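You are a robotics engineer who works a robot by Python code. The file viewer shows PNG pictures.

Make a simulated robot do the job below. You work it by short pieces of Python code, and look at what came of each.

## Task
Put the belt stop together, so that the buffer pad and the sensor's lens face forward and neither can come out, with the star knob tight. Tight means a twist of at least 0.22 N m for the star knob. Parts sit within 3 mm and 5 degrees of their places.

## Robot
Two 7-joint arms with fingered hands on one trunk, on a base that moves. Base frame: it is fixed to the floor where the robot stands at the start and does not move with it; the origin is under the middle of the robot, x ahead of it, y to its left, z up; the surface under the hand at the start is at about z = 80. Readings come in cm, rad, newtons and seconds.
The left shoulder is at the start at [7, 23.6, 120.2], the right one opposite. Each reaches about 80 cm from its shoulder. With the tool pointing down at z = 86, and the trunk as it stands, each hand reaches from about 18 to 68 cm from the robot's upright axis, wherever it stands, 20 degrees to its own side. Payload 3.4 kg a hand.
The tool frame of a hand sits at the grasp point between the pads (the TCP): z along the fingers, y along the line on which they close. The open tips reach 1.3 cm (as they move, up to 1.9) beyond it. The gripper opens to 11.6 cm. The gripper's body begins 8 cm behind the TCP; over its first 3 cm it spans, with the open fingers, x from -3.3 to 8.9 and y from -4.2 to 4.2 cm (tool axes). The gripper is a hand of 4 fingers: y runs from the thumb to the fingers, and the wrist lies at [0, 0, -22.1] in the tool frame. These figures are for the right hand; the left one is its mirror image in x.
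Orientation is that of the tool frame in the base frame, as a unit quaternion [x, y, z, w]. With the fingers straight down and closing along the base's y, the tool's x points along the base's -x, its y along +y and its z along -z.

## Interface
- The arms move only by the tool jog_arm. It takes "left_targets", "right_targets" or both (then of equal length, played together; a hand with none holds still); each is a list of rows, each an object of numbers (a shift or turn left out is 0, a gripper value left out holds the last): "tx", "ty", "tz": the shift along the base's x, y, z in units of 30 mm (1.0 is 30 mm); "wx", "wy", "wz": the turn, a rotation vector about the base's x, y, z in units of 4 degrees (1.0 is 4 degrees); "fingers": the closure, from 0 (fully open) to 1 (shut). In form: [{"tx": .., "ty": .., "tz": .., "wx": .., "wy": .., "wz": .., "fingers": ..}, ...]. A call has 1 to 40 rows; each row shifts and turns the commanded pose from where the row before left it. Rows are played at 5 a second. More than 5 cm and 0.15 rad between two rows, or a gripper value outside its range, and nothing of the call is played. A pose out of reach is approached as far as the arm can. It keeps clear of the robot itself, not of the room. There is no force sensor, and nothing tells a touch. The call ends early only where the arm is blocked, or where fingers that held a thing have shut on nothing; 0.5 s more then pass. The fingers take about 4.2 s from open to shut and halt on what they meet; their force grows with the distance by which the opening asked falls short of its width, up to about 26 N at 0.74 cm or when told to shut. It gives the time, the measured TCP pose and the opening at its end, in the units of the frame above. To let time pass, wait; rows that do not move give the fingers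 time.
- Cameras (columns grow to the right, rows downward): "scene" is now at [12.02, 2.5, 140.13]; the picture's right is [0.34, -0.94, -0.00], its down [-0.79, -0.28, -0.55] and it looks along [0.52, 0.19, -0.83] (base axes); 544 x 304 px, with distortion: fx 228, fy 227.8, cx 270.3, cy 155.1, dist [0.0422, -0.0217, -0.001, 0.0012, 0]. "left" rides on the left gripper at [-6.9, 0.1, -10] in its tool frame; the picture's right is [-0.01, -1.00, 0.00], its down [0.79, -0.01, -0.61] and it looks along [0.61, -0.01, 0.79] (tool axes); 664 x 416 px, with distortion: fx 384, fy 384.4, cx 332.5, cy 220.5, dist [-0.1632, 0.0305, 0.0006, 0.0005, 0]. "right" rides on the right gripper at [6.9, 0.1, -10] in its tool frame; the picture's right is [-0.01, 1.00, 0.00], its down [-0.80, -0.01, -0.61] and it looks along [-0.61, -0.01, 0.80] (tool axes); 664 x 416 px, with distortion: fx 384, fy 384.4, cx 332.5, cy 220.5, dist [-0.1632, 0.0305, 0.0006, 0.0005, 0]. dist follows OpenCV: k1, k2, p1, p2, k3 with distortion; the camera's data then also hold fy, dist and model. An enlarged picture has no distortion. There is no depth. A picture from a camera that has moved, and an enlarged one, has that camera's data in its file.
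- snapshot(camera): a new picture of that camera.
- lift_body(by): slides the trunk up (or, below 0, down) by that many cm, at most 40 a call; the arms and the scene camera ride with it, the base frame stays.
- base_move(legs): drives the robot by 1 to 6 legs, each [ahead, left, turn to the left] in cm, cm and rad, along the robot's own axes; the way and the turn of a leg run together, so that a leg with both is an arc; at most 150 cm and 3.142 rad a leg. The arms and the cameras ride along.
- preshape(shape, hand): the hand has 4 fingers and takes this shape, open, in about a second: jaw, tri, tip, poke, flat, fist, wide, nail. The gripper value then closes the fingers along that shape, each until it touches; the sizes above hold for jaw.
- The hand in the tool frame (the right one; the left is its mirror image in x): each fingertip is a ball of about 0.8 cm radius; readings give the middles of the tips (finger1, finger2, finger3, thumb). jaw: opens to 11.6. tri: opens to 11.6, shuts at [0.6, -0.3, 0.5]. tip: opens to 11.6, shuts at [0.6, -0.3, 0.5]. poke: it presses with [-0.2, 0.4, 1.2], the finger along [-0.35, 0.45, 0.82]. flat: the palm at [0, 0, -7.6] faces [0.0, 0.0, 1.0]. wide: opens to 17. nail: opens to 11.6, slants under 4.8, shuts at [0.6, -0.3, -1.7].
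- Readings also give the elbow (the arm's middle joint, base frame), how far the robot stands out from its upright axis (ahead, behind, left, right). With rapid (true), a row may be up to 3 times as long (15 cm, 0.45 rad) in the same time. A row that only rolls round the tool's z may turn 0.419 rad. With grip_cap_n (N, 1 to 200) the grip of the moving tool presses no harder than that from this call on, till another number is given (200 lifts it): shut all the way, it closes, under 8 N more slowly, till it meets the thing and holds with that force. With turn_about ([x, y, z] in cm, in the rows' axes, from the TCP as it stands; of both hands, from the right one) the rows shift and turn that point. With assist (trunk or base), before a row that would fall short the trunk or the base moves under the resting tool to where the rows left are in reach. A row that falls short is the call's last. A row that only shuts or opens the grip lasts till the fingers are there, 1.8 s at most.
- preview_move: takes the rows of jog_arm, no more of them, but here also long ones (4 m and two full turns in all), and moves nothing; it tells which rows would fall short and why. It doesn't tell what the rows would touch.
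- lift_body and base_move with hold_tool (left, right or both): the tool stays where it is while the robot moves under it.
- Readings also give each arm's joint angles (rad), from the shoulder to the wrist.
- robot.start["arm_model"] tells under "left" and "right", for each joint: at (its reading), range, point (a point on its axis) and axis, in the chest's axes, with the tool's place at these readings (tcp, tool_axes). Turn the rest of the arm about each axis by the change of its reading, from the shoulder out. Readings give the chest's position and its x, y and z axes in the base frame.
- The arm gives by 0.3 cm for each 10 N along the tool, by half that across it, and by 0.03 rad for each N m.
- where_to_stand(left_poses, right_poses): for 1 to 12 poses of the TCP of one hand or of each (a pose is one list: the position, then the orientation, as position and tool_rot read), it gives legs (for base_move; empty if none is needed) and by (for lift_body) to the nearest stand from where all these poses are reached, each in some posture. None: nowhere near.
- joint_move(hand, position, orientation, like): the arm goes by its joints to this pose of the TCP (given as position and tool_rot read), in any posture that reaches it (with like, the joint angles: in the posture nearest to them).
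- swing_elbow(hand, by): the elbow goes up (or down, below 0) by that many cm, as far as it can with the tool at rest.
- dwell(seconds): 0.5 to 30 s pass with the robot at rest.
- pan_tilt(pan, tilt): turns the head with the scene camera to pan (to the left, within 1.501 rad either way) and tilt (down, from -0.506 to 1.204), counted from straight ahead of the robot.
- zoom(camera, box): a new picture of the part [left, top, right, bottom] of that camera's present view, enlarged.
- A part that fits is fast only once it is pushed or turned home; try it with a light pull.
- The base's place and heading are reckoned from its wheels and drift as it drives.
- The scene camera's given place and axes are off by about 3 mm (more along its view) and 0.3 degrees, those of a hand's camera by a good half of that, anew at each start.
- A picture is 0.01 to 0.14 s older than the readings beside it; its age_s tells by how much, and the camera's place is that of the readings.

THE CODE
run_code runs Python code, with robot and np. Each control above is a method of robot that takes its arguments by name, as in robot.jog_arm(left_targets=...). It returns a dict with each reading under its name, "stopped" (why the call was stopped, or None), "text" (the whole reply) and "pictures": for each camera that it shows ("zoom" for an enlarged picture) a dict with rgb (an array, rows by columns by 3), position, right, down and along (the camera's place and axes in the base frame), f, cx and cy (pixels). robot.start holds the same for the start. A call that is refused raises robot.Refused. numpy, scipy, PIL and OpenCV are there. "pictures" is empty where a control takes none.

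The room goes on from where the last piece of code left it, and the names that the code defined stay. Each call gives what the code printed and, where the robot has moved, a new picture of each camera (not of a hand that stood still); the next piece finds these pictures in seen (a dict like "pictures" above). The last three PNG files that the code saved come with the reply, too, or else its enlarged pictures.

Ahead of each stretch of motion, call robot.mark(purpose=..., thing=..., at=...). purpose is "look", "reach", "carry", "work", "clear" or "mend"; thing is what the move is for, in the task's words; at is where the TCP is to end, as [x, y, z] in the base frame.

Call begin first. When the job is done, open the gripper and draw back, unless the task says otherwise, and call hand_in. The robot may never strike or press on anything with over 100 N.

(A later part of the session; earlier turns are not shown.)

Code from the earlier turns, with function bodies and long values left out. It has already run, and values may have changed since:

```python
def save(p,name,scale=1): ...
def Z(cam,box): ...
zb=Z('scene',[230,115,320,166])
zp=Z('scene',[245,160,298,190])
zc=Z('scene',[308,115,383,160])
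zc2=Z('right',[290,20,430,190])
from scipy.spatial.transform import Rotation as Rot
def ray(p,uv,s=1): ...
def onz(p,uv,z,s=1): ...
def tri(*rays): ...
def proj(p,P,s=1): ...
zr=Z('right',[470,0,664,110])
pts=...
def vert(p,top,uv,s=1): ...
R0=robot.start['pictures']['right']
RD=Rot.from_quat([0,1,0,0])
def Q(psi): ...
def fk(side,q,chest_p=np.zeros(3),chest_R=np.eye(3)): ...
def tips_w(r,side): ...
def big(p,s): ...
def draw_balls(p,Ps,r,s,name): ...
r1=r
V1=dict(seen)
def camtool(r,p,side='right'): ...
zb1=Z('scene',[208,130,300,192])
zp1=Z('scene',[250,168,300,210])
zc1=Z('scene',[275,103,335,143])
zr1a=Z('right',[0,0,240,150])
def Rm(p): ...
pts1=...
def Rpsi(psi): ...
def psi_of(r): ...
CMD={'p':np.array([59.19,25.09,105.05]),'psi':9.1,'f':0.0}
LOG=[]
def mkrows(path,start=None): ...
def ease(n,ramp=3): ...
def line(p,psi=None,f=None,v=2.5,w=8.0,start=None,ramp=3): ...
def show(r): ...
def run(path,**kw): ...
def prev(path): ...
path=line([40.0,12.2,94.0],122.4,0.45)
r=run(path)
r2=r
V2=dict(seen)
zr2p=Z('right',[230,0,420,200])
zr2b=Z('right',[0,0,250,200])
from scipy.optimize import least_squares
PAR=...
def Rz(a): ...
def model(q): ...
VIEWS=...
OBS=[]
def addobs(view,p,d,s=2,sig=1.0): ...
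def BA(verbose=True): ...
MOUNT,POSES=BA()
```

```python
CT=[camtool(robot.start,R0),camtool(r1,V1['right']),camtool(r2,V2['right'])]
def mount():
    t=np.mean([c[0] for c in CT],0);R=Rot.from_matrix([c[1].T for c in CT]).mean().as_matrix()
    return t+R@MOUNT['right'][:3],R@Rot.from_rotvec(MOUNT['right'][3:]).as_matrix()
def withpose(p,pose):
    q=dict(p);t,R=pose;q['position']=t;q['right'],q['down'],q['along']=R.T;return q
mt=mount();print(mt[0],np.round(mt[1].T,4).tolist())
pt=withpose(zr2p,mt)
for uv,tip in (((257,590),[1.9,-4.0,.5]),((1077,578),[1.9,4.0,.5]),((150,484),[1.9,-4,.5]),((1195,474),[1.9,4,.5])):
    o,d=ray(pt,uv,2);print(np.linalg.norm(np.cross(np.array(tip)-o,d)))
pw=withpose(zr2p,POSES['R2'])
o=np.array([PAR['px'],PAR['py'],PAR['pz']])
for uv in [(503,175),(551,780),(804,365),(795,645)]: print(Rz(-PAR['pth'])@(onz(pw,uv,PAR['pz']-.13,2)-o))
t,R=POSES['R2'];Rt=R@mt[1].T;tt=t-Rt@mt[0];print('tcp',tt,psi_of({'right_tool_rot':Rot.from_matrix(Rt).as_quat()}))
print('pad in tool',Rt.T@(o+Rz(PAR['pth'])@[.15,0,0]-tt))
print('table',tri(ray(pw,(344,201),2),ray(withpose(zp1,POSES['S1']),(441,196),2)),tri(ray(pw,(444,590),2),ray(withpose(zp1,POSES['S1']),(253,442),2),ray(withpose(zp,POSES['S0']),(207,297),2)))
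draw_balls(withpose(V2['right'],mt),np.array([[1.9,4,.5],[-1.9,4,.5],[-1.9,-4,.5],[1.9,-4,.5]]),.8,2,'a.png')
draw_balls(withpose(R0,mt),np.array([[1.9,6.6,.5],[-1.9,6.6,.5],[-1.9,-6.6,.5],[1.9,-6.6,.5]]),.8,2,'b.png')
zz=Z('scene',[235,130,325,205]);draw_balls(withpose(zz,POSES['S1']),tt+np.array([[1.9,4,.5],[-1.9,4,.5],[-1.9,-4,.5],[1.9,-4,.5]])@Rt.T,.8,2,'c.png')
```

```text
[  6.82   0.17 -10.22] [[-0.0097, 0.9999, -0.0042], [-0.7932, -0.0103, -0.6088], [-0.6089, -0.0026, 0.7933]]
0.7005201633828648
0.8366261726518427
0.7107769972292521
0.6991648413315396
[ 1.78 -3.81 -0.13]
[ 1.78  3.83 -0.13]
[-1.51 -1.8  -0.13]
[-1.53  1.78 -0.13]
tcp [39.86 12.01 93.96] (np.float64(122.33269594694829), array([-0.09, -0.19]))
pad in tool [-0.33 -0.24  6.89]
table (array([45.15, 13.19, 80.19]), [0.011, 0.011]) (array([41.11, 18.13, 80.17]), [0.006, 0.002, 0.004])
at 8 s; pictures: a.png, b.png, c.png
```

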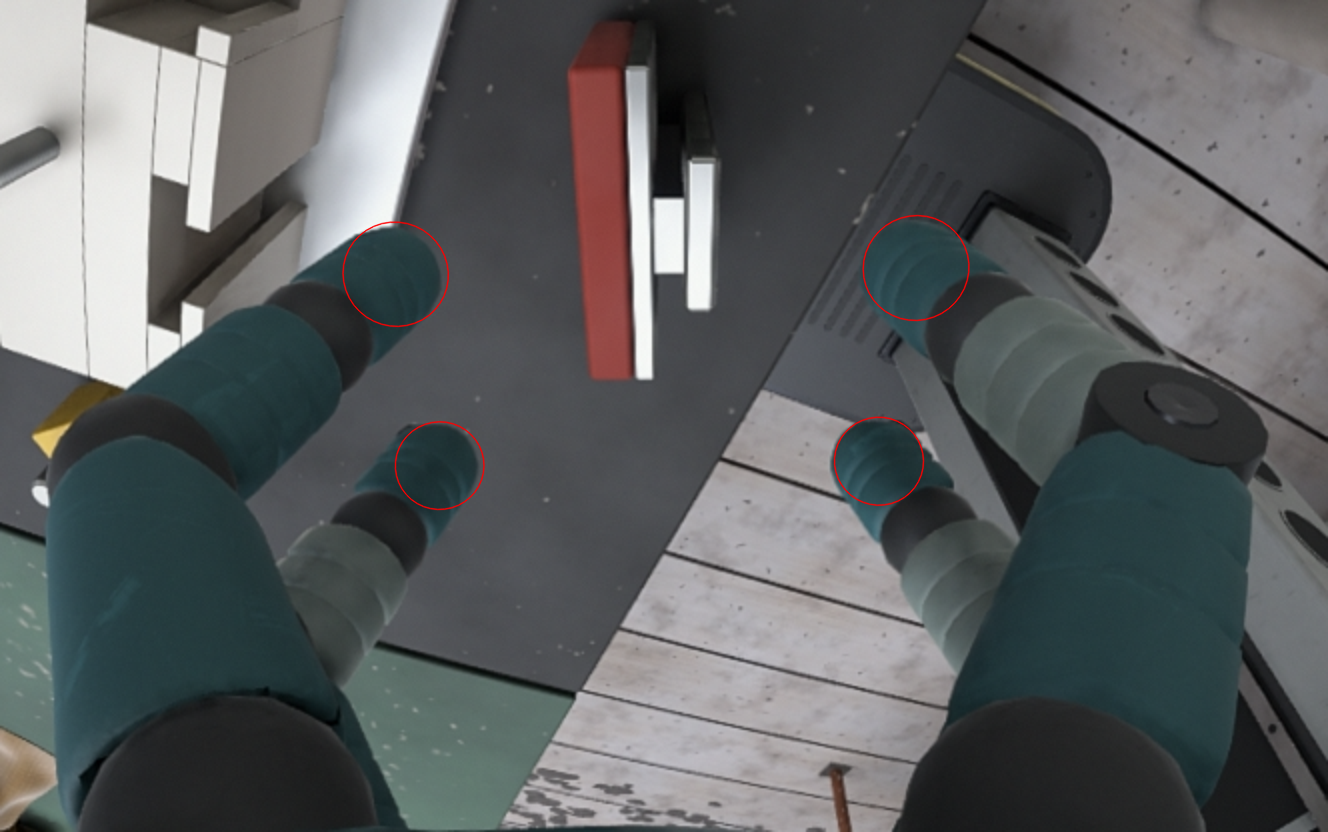

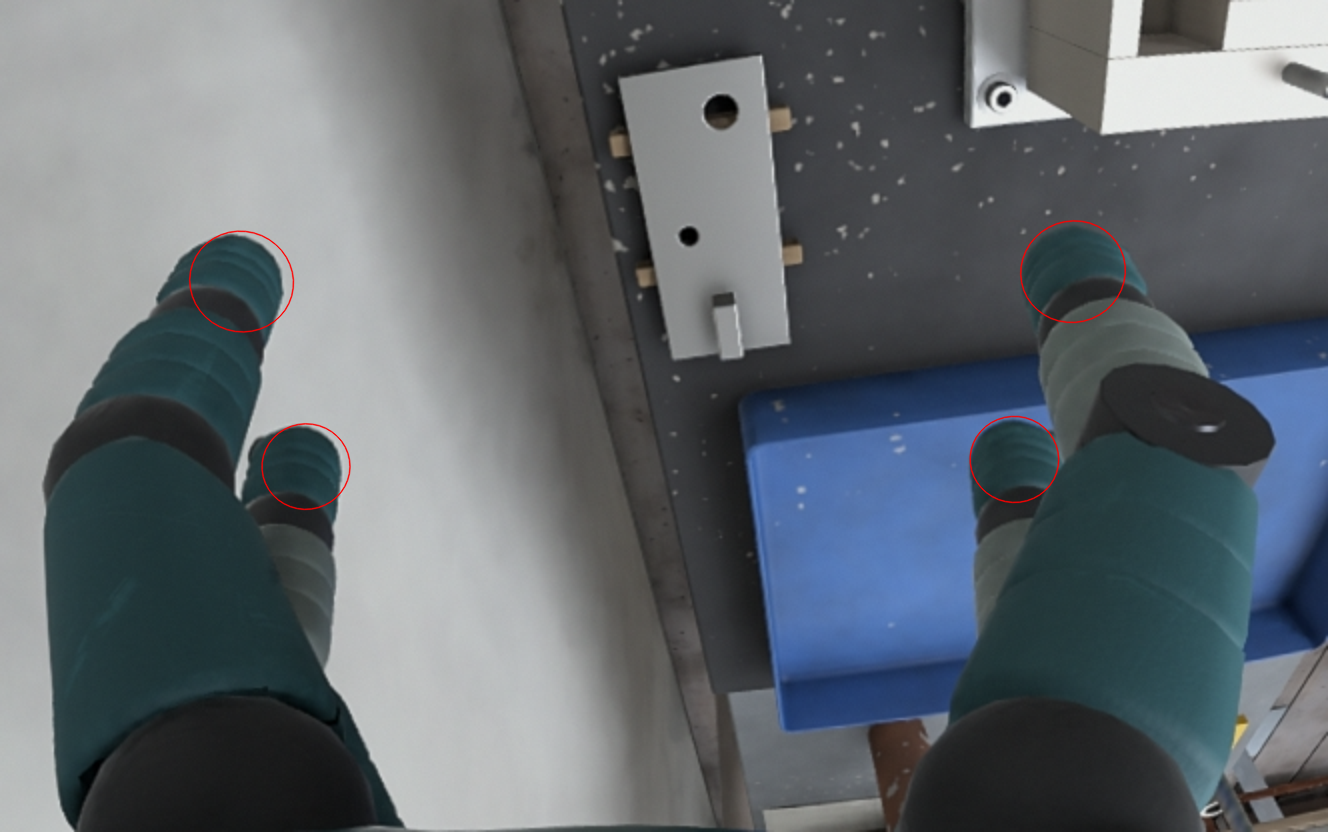

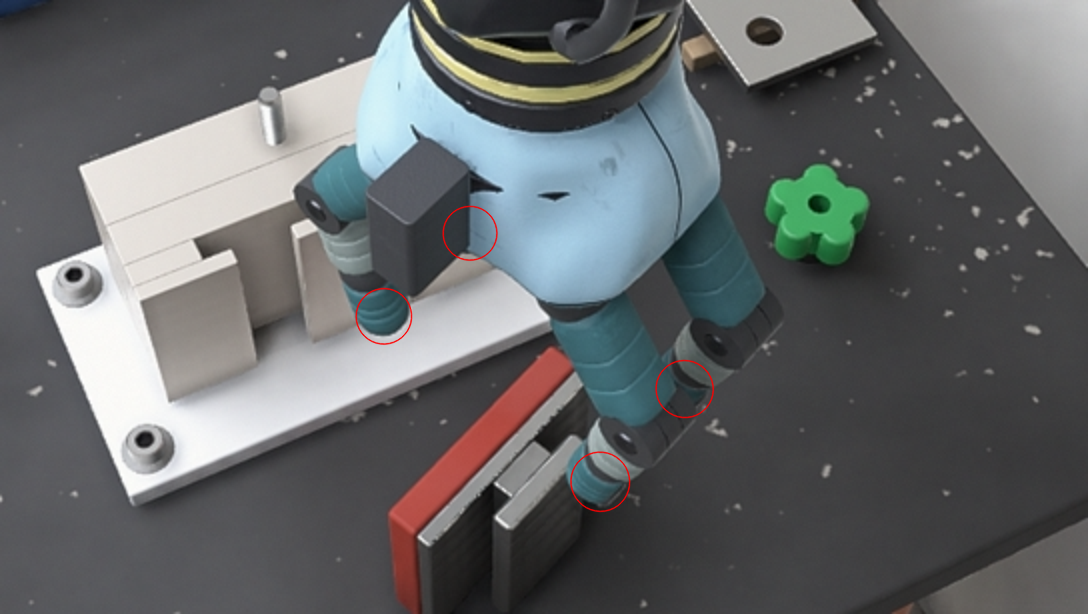

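```python
robot.mark(purpose='reach',thing='buffer pad',at=[39.95,12.5,86.9])
r=run(line([39.95,12.5,86.9],122.2,0.6,v=1.5))
r3=r;zr3=Z('right',[180,60,480,290]);zr3b=Z('right',[0,0,300,300]);zs3=Z('scene',[235,150,315,210])
save(zr3,'a.png',2);save(zr3b,'b.png',2);save(zs3,'c.png',2)
```

```text
t 10.3 stop None pos [39.85, 12.31, 87.07] cmd [39.95 12.5  86.9 ] psi 122.36/122.20 tilt [ 0.1  -0.06] w 4.5
  tips [[1.86, 3.09, 0.51], [-1.9, 3.04, 0.44], [-1.9, -3.1, 0.52], [1.84, -3.19, 0.53]] 
  q [1.129, 0.951, -1.508, 2.22, -1.957, 1.489, 0.874] elbow [33.3, -17.19, 112.31] chest [2.85, 22.69, 120.31]
at 10 s; pictures: scene, right, a.png, b.png, c.png
```

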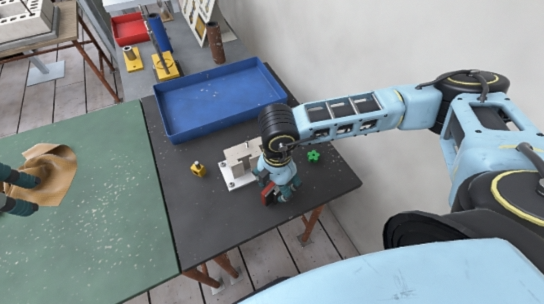

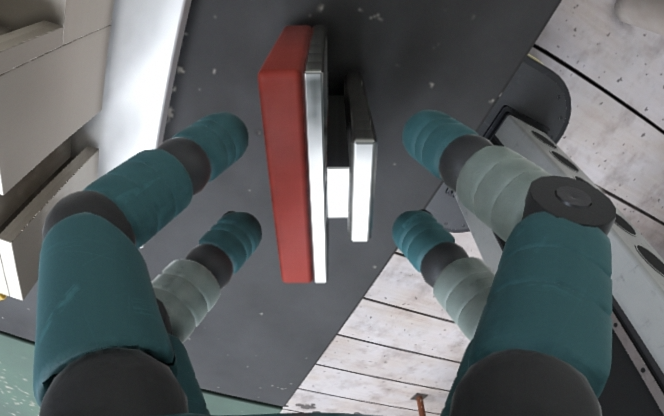

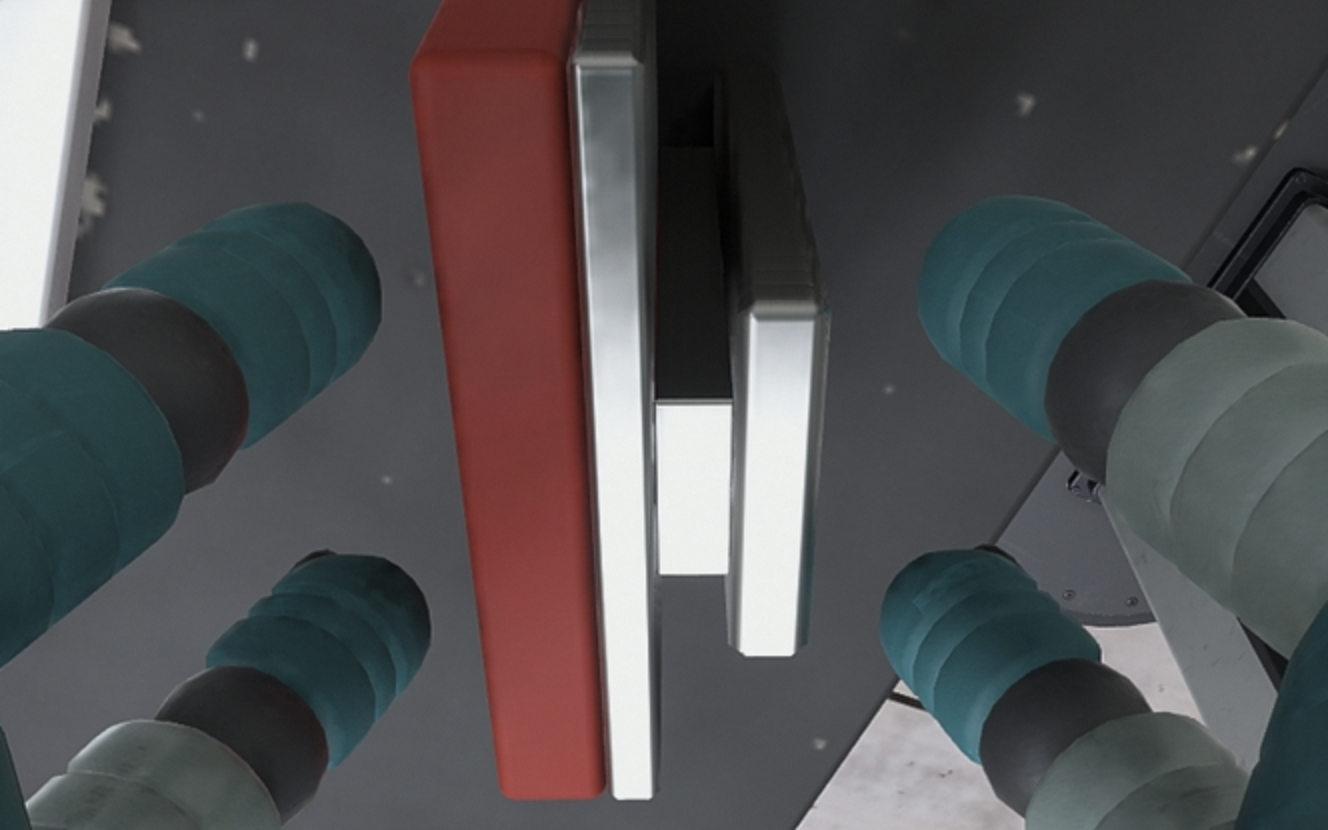

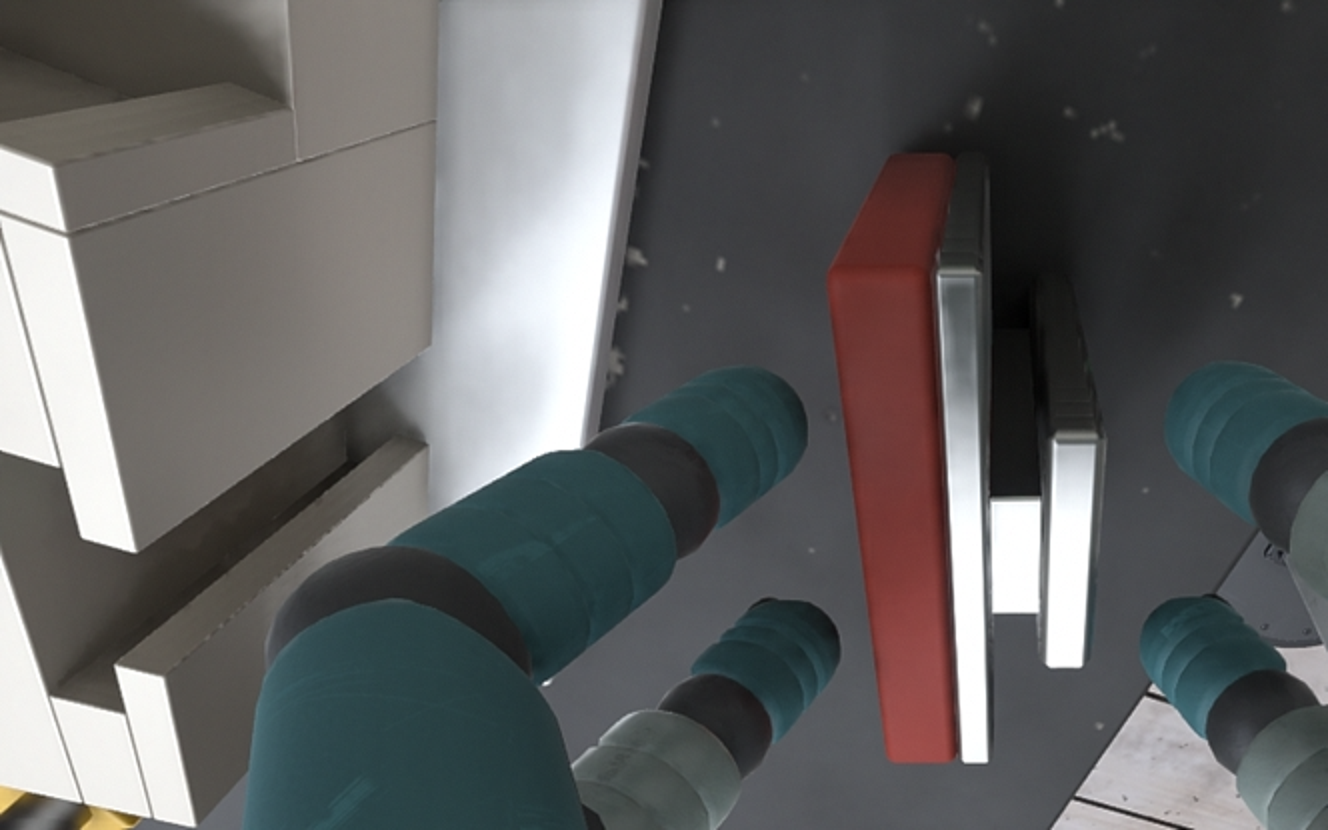

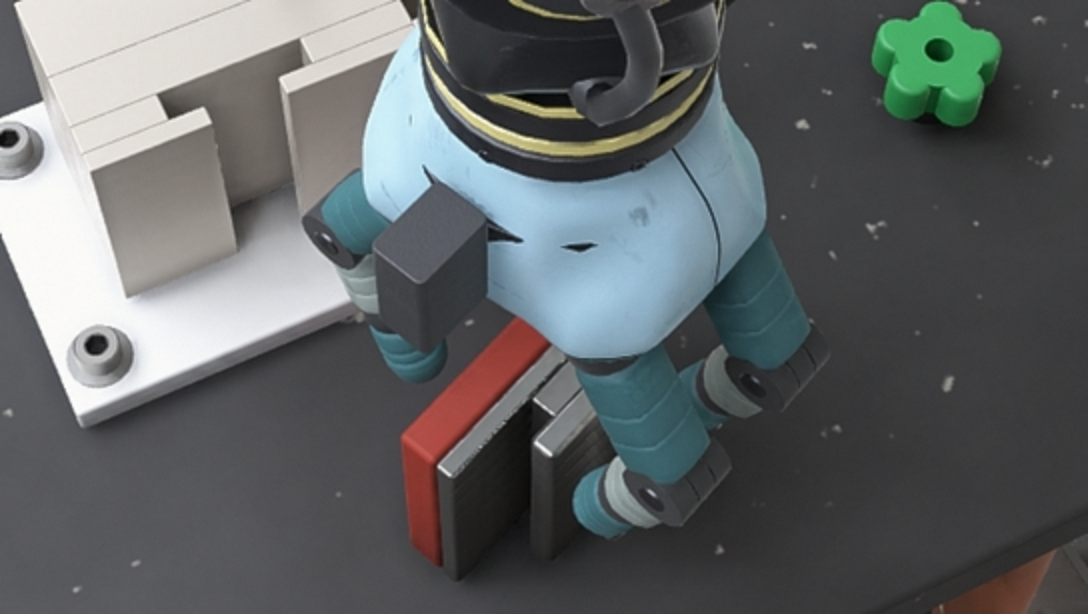

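```python
VIEWS['R3']=('right',zr3,False);CT.append(camtool(r3,zr3))
addobs('R3',zr3,dict(nBR=(656,401),nFR=(732,401),nBL=(660,574),nFL=(727,574),TFR=(814,320),TFL=(795,654),stFR=(636,67),stBR=(579,67),stFL=(651,798),stBL=(614,798)))
addobs('R3',zr3b,dict(winLf=(52,165),seamF=(69,234),seamF0=(436,120),winLf0=(293,107),neckRf=(136,553),neckRb=(80,537),neckRf0=(431,346),TfR=(60,467),neckLb=(114,664),neckLf=(163,675),neckLf0=(427,445),TbL=(50,696),TfL=(125,713),FL=(195,826)))
MOUNT,POSES=BA();mt=mount();print(mt[0],np.round(mt[1].T,4).tolist())
def toolpose(v):
    t,R=POSES[v];Rt=R@mt[1].T;return t-Rt@mt[0],Rt
tt,Rt=toolpose('R3');o=np.array([PAR['px'],PAR['py'],PAR['pz']])
print('tcp',tt,psi_of({'right_tool_rot':Rot.from_matrix(Rt).as_quat()}),'pad in tool',Rt.T@(o+Rz(PAR['pth'])@[.14,0,0]-tt))
for rr in (r1,r2,r3):
    print(fk('right',rr['right_joint angles'],np.array([2.9,22.72,120.27]),Rz(9.17))[0],rr['right_position'])
```

```text
bx=49.31(0.05) by=15.54(0.06) bz=88.14(0.20) bth=9.00(0.15) L=6.97(0.03) D=5.94(0.03) H=6.92(0.04) ul=0.58(0.01) ut=1.48(0.01) uw=0.68(0.02) up=3.23(0.02) vT=2.50(0.02) hT=2.07(0.01) hN=1.08(0.01) vP=-4.19(0.02) hP=1.68(0.01) hW=1.01(0.01) dP=3.47(0.04) su=4.18(0.03) sv=0.49(0.03) sh=2.41(0.03) cx=62.50(0.08) cy=-4.14(0.07) cz=81.71(0.22) cth=8.96(0.17) cL=6.97(0.03) cD=2.98(0.02) c1a=0.50(0.03) c1b=-1.21(0.03) c2a=-4.89(0.03) c2b=0.99(0.03) px=39.80(0.06) py=12.35(0.06) pz=87.03(0.20) pth=32.16(0.16) pst=0.51(0.01) pT0=-0.69(0.01) pT1=-1.36(0.01) pTh=1.85(0.01) pNh=0.96(0.01) pNz=-0.21(0.02) pW=3.90(0.02) pTz=-0.02(0.02)
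scene [ 0.2  -0.03  0.35] [-0.13 -0.25  0.2 ]
right [0.11 0.1  0.12] [-0.17  0.21  0.17]
odo [0.02 0.24] -0.050460050482079376
rms 0.46558138617520495 prior [ 0.8 -0.1  0.8 -0.5 -0.9  0.7  0.7  0.7  0.5 -1.   1.2  1.   0.   0.6
 -0.2  0.1 -0.  -0.2 -0.2 -0.4  0.4 -0.   0.1  0.8 -0.3  0.3  0.3 -0.
 -0.1  0.1  0.1  0.1 -0.2  0.2  0.  -0.4  0.1  0.2  0.3  0.3 -0.5 -0.6
  0.3  0.1  0.  -0.6  0.5  0.1 -0.6 -0.1 -0.2]
[(('S0', 'TFL'), array([ 0.3, -1.7]))]
[  6.79   0.18 -10.16] [[-0.0097, 0.9999, -0.0038], [-0.7932, -0.01, -0.6089], [-0.6089, -0.0029, 0.7932]]
tcp [39.78 12.33 86.93] (np.float64(122.38273398228807), array([ 0.03, -0.04])) pad in tool [-0.   -0.16 -0.1 ]
[ 58.87  24.87 105.38] [59.17, 25.17, 105.02]
[39.69 11.91 94.11] [40.02, 12.03, 93.97]
[39.68 12.25 87.05] [39.85, 12.31, 87.07]
at 10 s; pictures: none, as the robot has not moved
```

```python
p=CMD['p']+0.11*np.array([.844,.536,0])
r=run([(p,122.15,0.66),(p,122.15,0.78),(p,122.15,None)])
r4=r;zr4=Z('right',[170,10,490,290]);zs4=Z('scene',[235,150,315,210])
save(zr4,'a.png',2);save(zs4,'c.png',2)
```

```text
t 11.8 stop None pos [39.98, 12.35, 86.87] cmd [40.04 12.56 86.9 ] psi 122.36/122.15 tilt [ 0.1  -0.06] w 3.05
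  tips [[1.84, 2.13, 0.37], [-1.94, 2.19, 0.39], [-1.94, -2.13, 0.35], [1.82, -2.08, 0.38]] 
  q [1.129, 0.949, -1.508, 2.217, -1.957, 1.489, 0.873] elbow [32.55, -17.41, 112.67] chest [2.87, 22.68, 120.31]
at 12 s; pictures: scene, right, a.png, c.png
```

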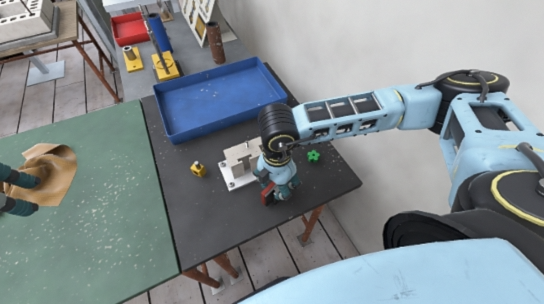

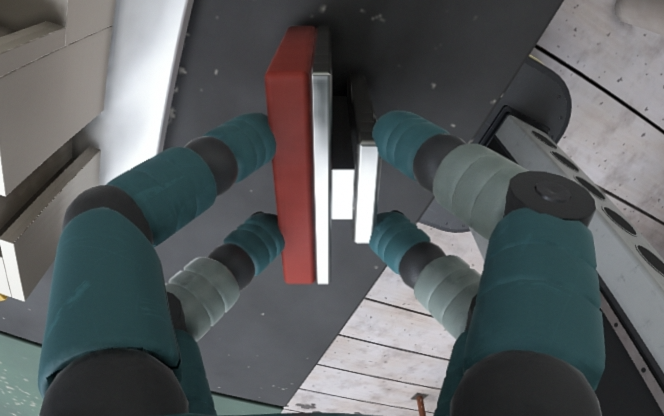

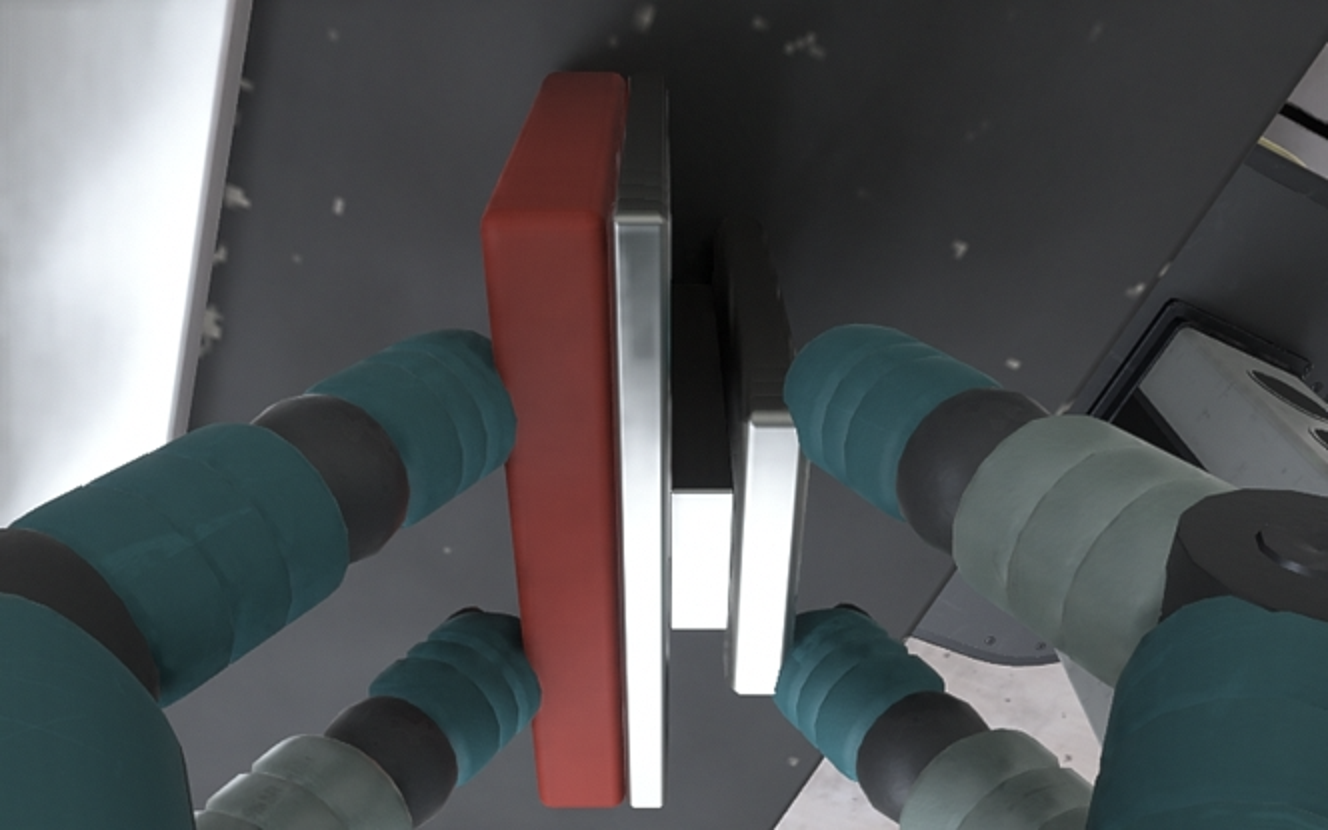

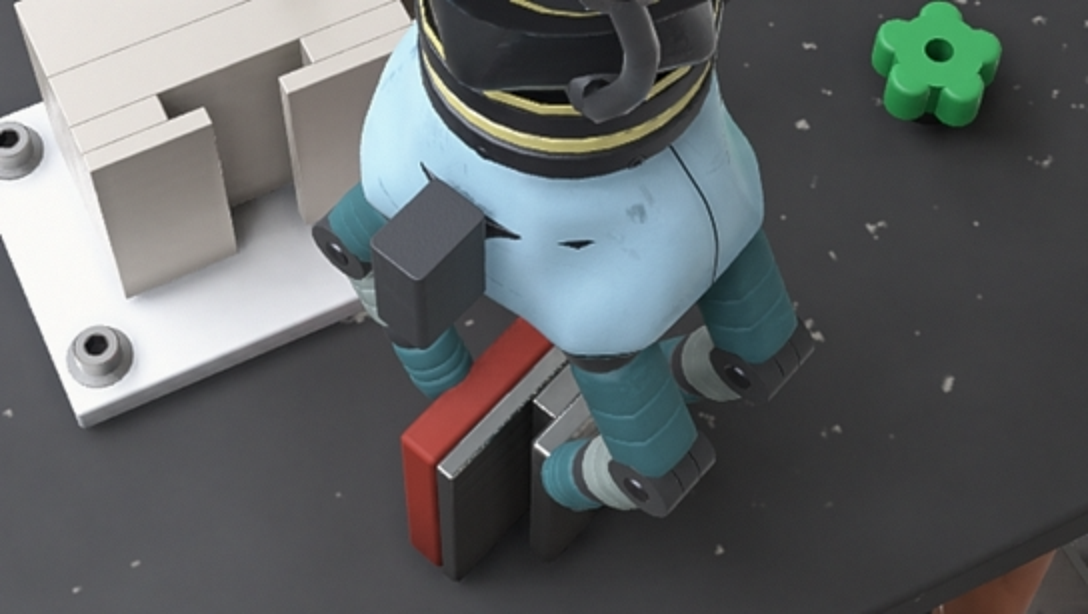

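```python
robot.mark(purpose='carry',thing='buffer pad',at=[48.8,18.1,89.5])
r=run(line(CMD['p']+[0,0,1.5],v=0.6,ramp=2))
r5=r;zr5=Z('right',[170,10,490,290]);zs5=Z('scene',[235,150,315,210])
save(zr5,'a.png',2);save(zs5,'c.png',2)
```

```text
t 13.0 stop None pos [39.91, 12.33, 88.38] cmd [40.04 12.56 88.4 ] psi 122.36/122.15 tilt [-0.06 -0.1 ] w 3.03
  tips [[1.84, 2.13, 0.37], [-1.94, 2.19, 0.39], [-1.94, -2.13, 0.35], [1.82, -2.08, 0.38]] 
  q [1.152, 0.956, -1.484, 2.238, -1.922, 1.517, 0.878] elbow [33.13, -17.61, 113.16] chest [2.87, 22.68, 120.31]
at 13 s; pictures: scene, right, a.png, c.png
```

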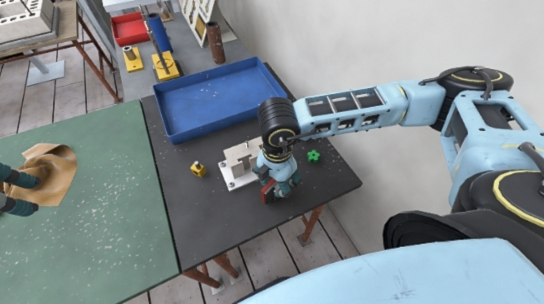

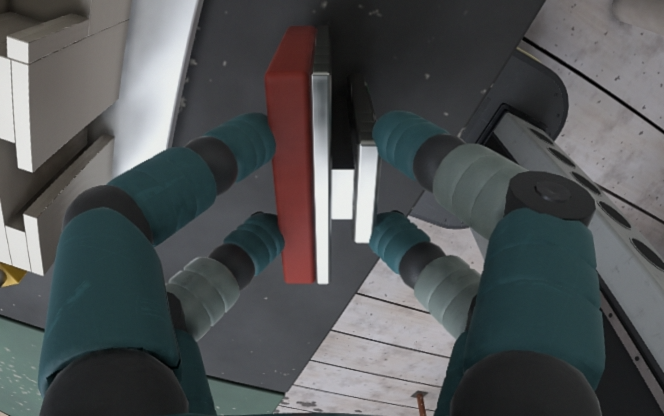

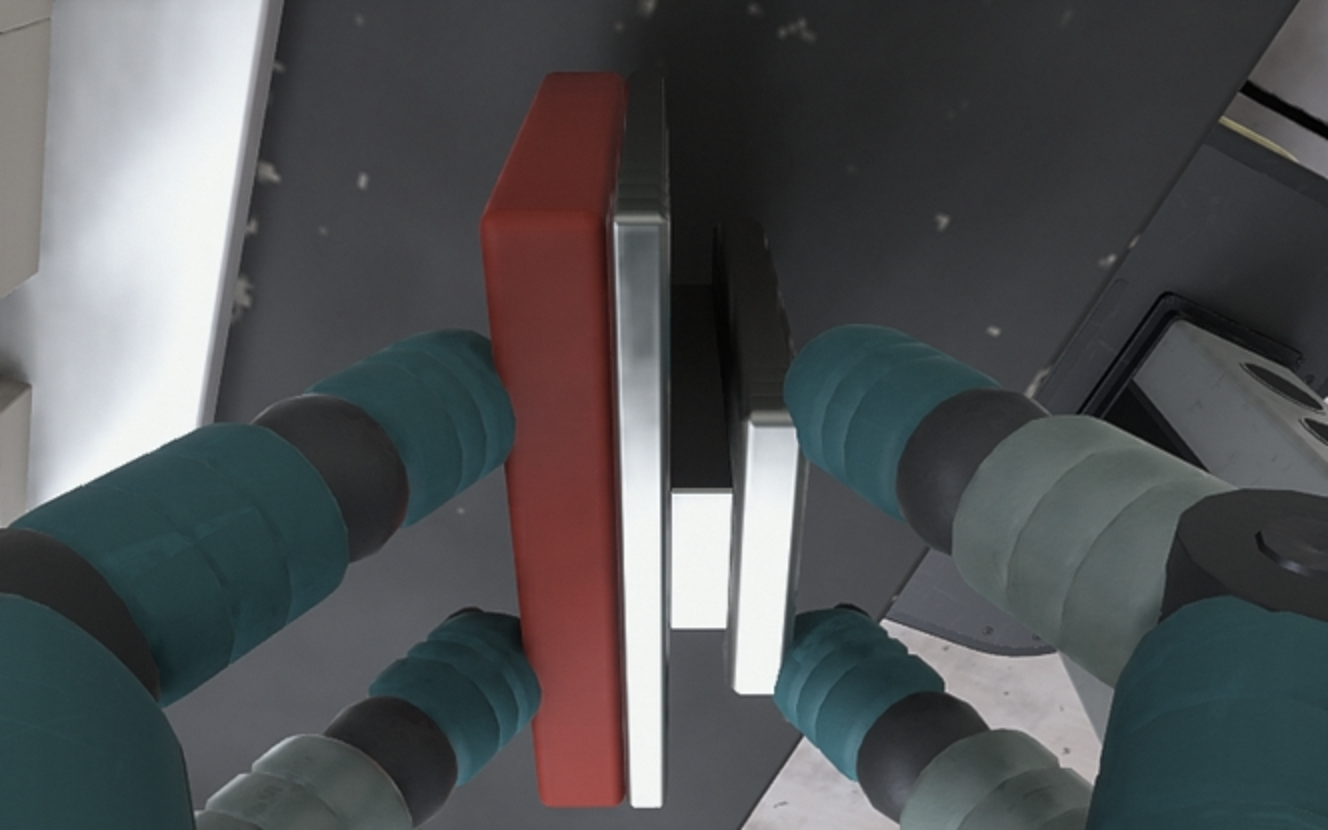

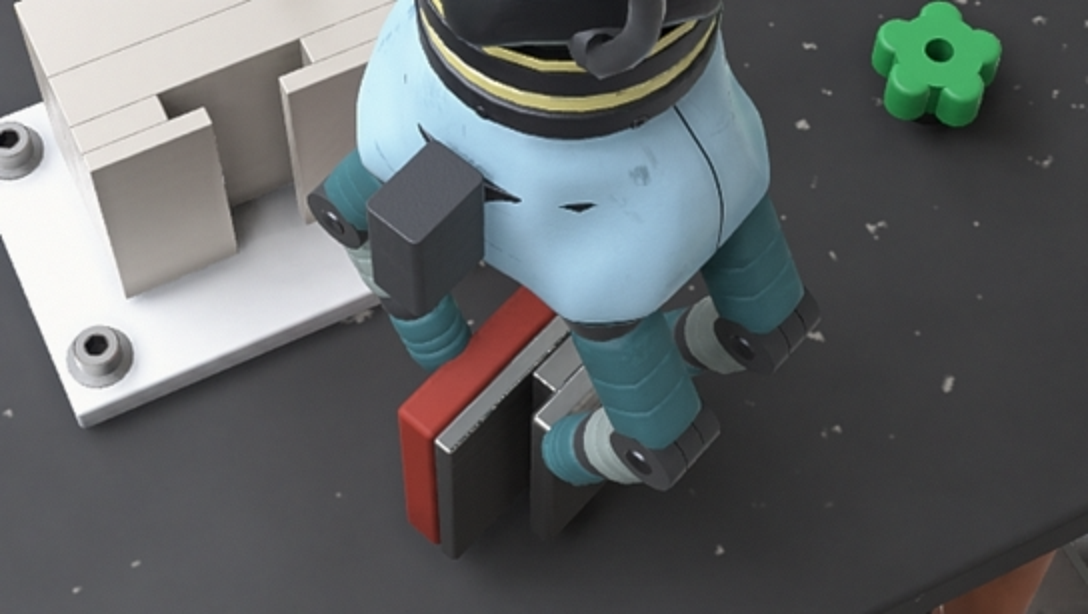

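```python
CMD['p']=CMD['p']-[.13,.18,0];CMD['psi']+=0.15
from math import comb
def curve(ctrl,psi=None,f=None,v=2.5,w=8.0,start=None,ramp=3,rot=(0,1),fat=0.0):
    c=start or CMD;C=np.array([c['p']]+[np.array(x,float) for x in ctrl]);m=len(C)-1
    psi=c['psi'] if psi is None else psi
    B=lambda t:sum(comb(m,i)*t**i*(1-t)**(m-i)*C[i] for i in range(m+1))
    for n in range(2,41):
        s=ease(n,ramp);Ps=np.array([B(t) for t in np.r_[0,s]])
        A=c['psi']+(psi-c['psi'])*np.clip((np.r_[0,s]-rot[0])/(rot[1]-rot[0]),0,1)
        if np.linalg.norm(np.diff(Ps,axis=0),axis=1).max()<=v and np.abs(np.diff(A)).max()<=w: break
    return [(Ps[i+1],A[i+1],f if s[i]>=fat else None) for i in range(n)]
def B2W(u,v,w=0): return np.array([PAR['bx'],PAR['by'],PAR['bz']])+Rz(PAR['bth'])@[u,v,w]
def W2B(p): return (np.array(p)-[PAR['bx'],PAR['by'],PAR['bz']])@Rz(PAR['bth'])
tg=B2W(-.15,2.5,7.6);print(tg)
path=curve([CMD['p']+[0,0,8],[44,15,98],tg],279.2)
for p,ps,_ in path:
    cs=W2B(p+Rpsi(ps).apply([[4,-1.7,6.75],[-4,-1.7,6.75],[4,.1,6.75],[-4,.1,6.75],[2,1.6,6.75],[-2,1.6,6.75]]))
    assert cs[:,0].max()<-2 or cs[:,2].min()>0.7,(p,ps)
r=run(path)
r6=r;zr6=Z('right',[170,0,490,290]);zr6b=Z('right',[0,0,664,416]);zs6=Z('scene',[205,115,305,190])
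save(zr6,'a.png',2);save(zr6b,'b.png',2);save(zs6,'c.png',2)
```

```text
[48.77 17.99 95.74]
t 18.0 stop None pos [48.92, 18.0, 95.79] cmd [48.77 17.99 95.74] psi 279.08/279.20 tilt [-0.07 -0.09] w 3.03
  tips [[1.84, 2.13, 0.37], [-1.94, 2.19, 0.39], [-1.91, -2.22, 0.4], [1.82, -2.08, 0.38]] 
  q [1.421, 0.684, -1.468, 1.852, -1.682, 1.606, -1.981] elbow [38.49, -11.21, 117.32] chest [3.01, 22.68, 120.2]
at 18 s; pictures: scene, right, a.png, b.png, c.png
```

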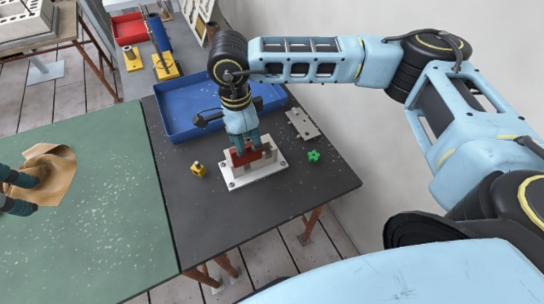

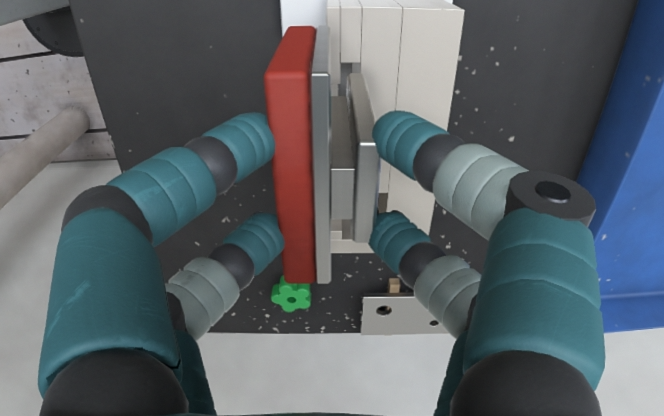

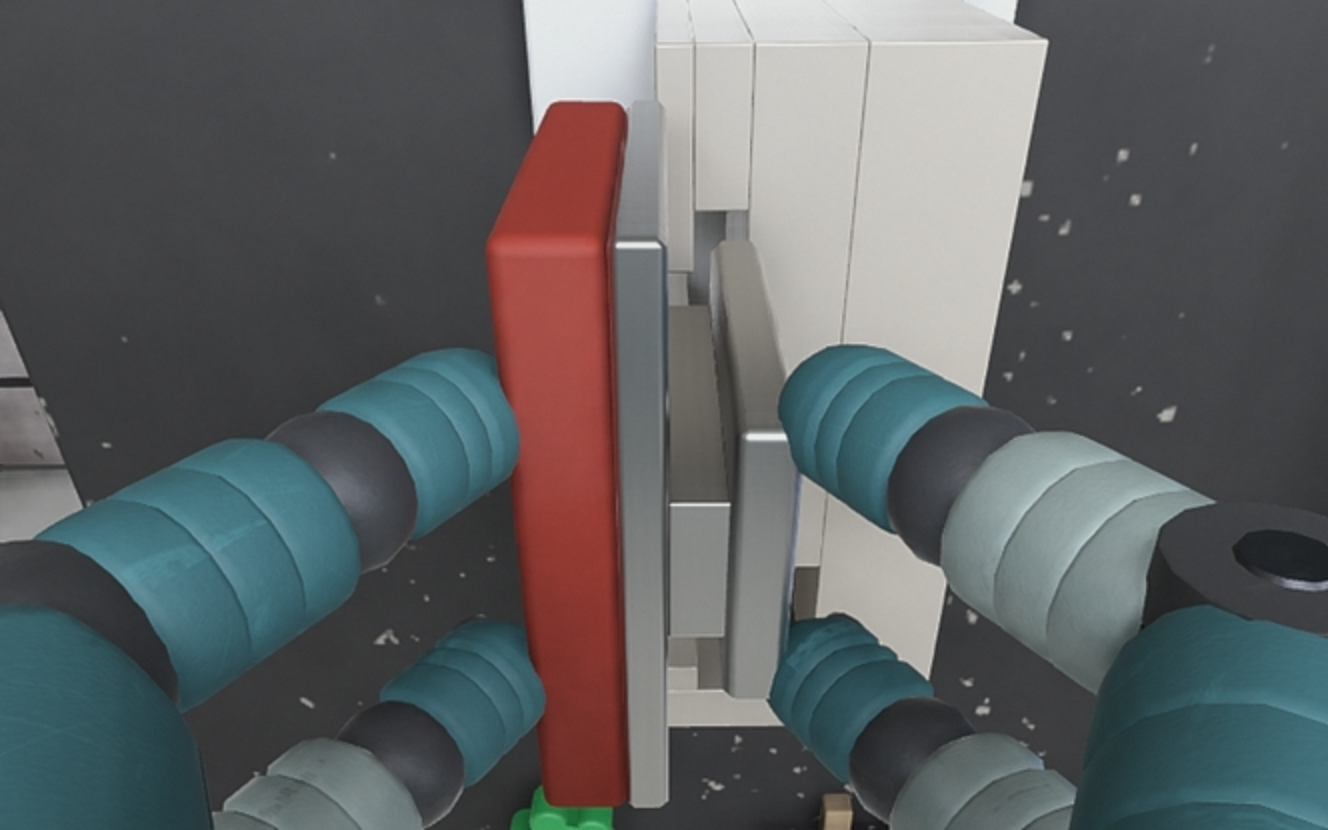

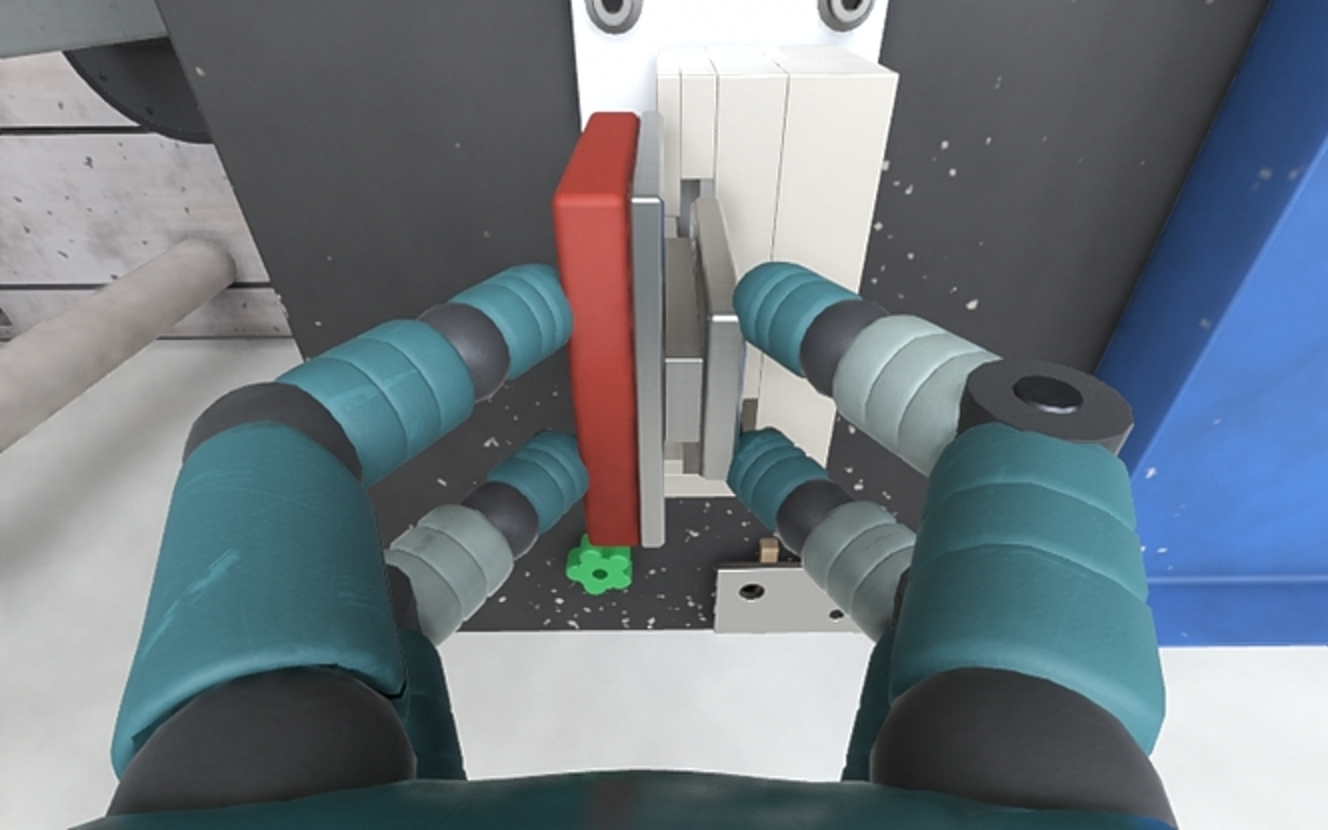

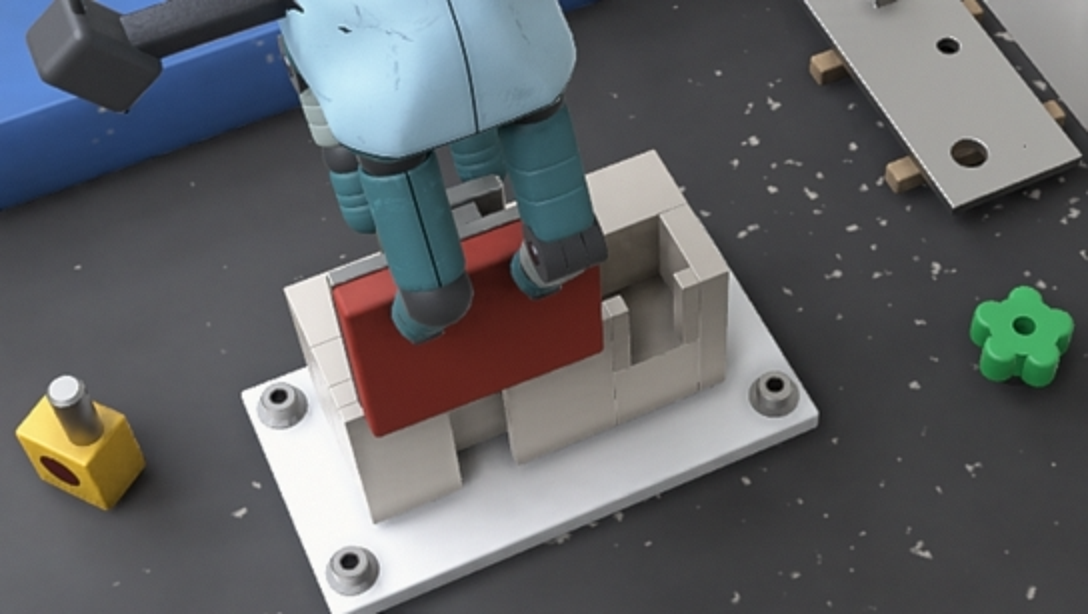

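```python
VIEWS['R6']=('right',zr6,False);CT.append(camtool(r6,zr6));CT.append(camtool(r5,zr5));CT.append(camtool(r4,zr4))
addobs('R6',zr6,dict(FL=(657,44),seamL=(869,42),BL=(1048,41),TfL=(694,211),TbL=(749,210),neckLb=(693,271),pockBL=(820,566)))
addobs('R6',zr6b,dict(cNL=(718,569),cNR=(713,632),big=(751,591),small=(836,614)))
MOUNT,POSES=BA();mt=mount();print(mt[0],np.round(mt[1].T,4).tolist())
tt,Rt=toolpose('R6');print('tcp',tt,W2B(tt),psi_of({'right_tool_rot':Rot.from_matrix(Rt).as_quat()}))
zr6c=Z('right',[290,15,400,115]);save(zr6c,'a.png',2)
```

```text
bx=49.30(0.04) by=15.56(0.04) bz=88.10(0.19) bth=9.00(0.14) L=6.98(0.02) D=5.95(0.02) H=6.93(0.03) ul=0.58(0.01) ut=1.48(0.01) uw=0.68(0.02) up=3.23(0.02) vT=2.50(0.01) hT=2.07(0.01) hN=1.08(0.01) vP=-4.19(0.02) hP=1.68(0.01) hW=1.01(0.01) dP=3.47(0.04) su=4.18(0.03) sv=0.49(0.03) sh=2.42(0.03) cx=62.51(0.07) cy=-4.14(0.07) cz=81.65(0.20) cth=8.95(0.16) cL=6.98(0.03) cD=2.99(0.01) c1a=0.51(0.03) c1b=-1.21(0.03) c2a=-4.90(0.03) c2b=0.99(0.03) px=39.77(0.04) py=12.36(0.04) pz=86.99(0.19) pth=32.17(0.16) pst=0.51(0.01) pT0=-0.69(0.01) pT1=-1.36(0.01) pTh=1.85(0.01) pNh=0.97(0.01) pNz=-0.21(0.02) pW=3.90(0.02) pTz=-0.02(0.02)
scene [ 0.21 -0.02  0.31] [-0.15 -0.28  0.2 ]
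right [0.12 0.1  0.13] [-0.19  0.25  0.17]
odo [0.   0.23] -0.07100015579134737
rms 0.4526247513047283 prior [ 0.8 -0.1  0.7 -0.5 -1.   0.7  0.8  0.7  0.5 -1.1  1.4  1.   0.   0.6
 -0.2  0.1  0.  -0.2 -0.2 -0.5  0.3 -0.1  0.   0.8 -0.2  0.2  0.3 -0.1
 -0.2  0.1  0.   0.2 -0.1  0.  -0.  -0.4  0.3  0.2  0.3  0.4 -0.4 -0.6
  0.3  0.   0.1 -0.6  0.6 -0.1 -0.5 -0.1 -0.1  0.3 -0.1  0.4 -0.4  0.4
 -0.1]
[(('S0', 'TFL'), array([ 0.3, -1.6]))]
[  6.71   0.19 -10.12] [[-0.0098, 0.9999, -0.0045], [-0.7931, -0.0106, -0.609], [-0.609, -0.0024, 0.7932]]
tcp [48.9  18.   95.72] [-0.02  2.47  7.62] (np.float64(279.09926424396014), array([-0.1 , -0.07]))
at 18 s; pictures: a.png
```

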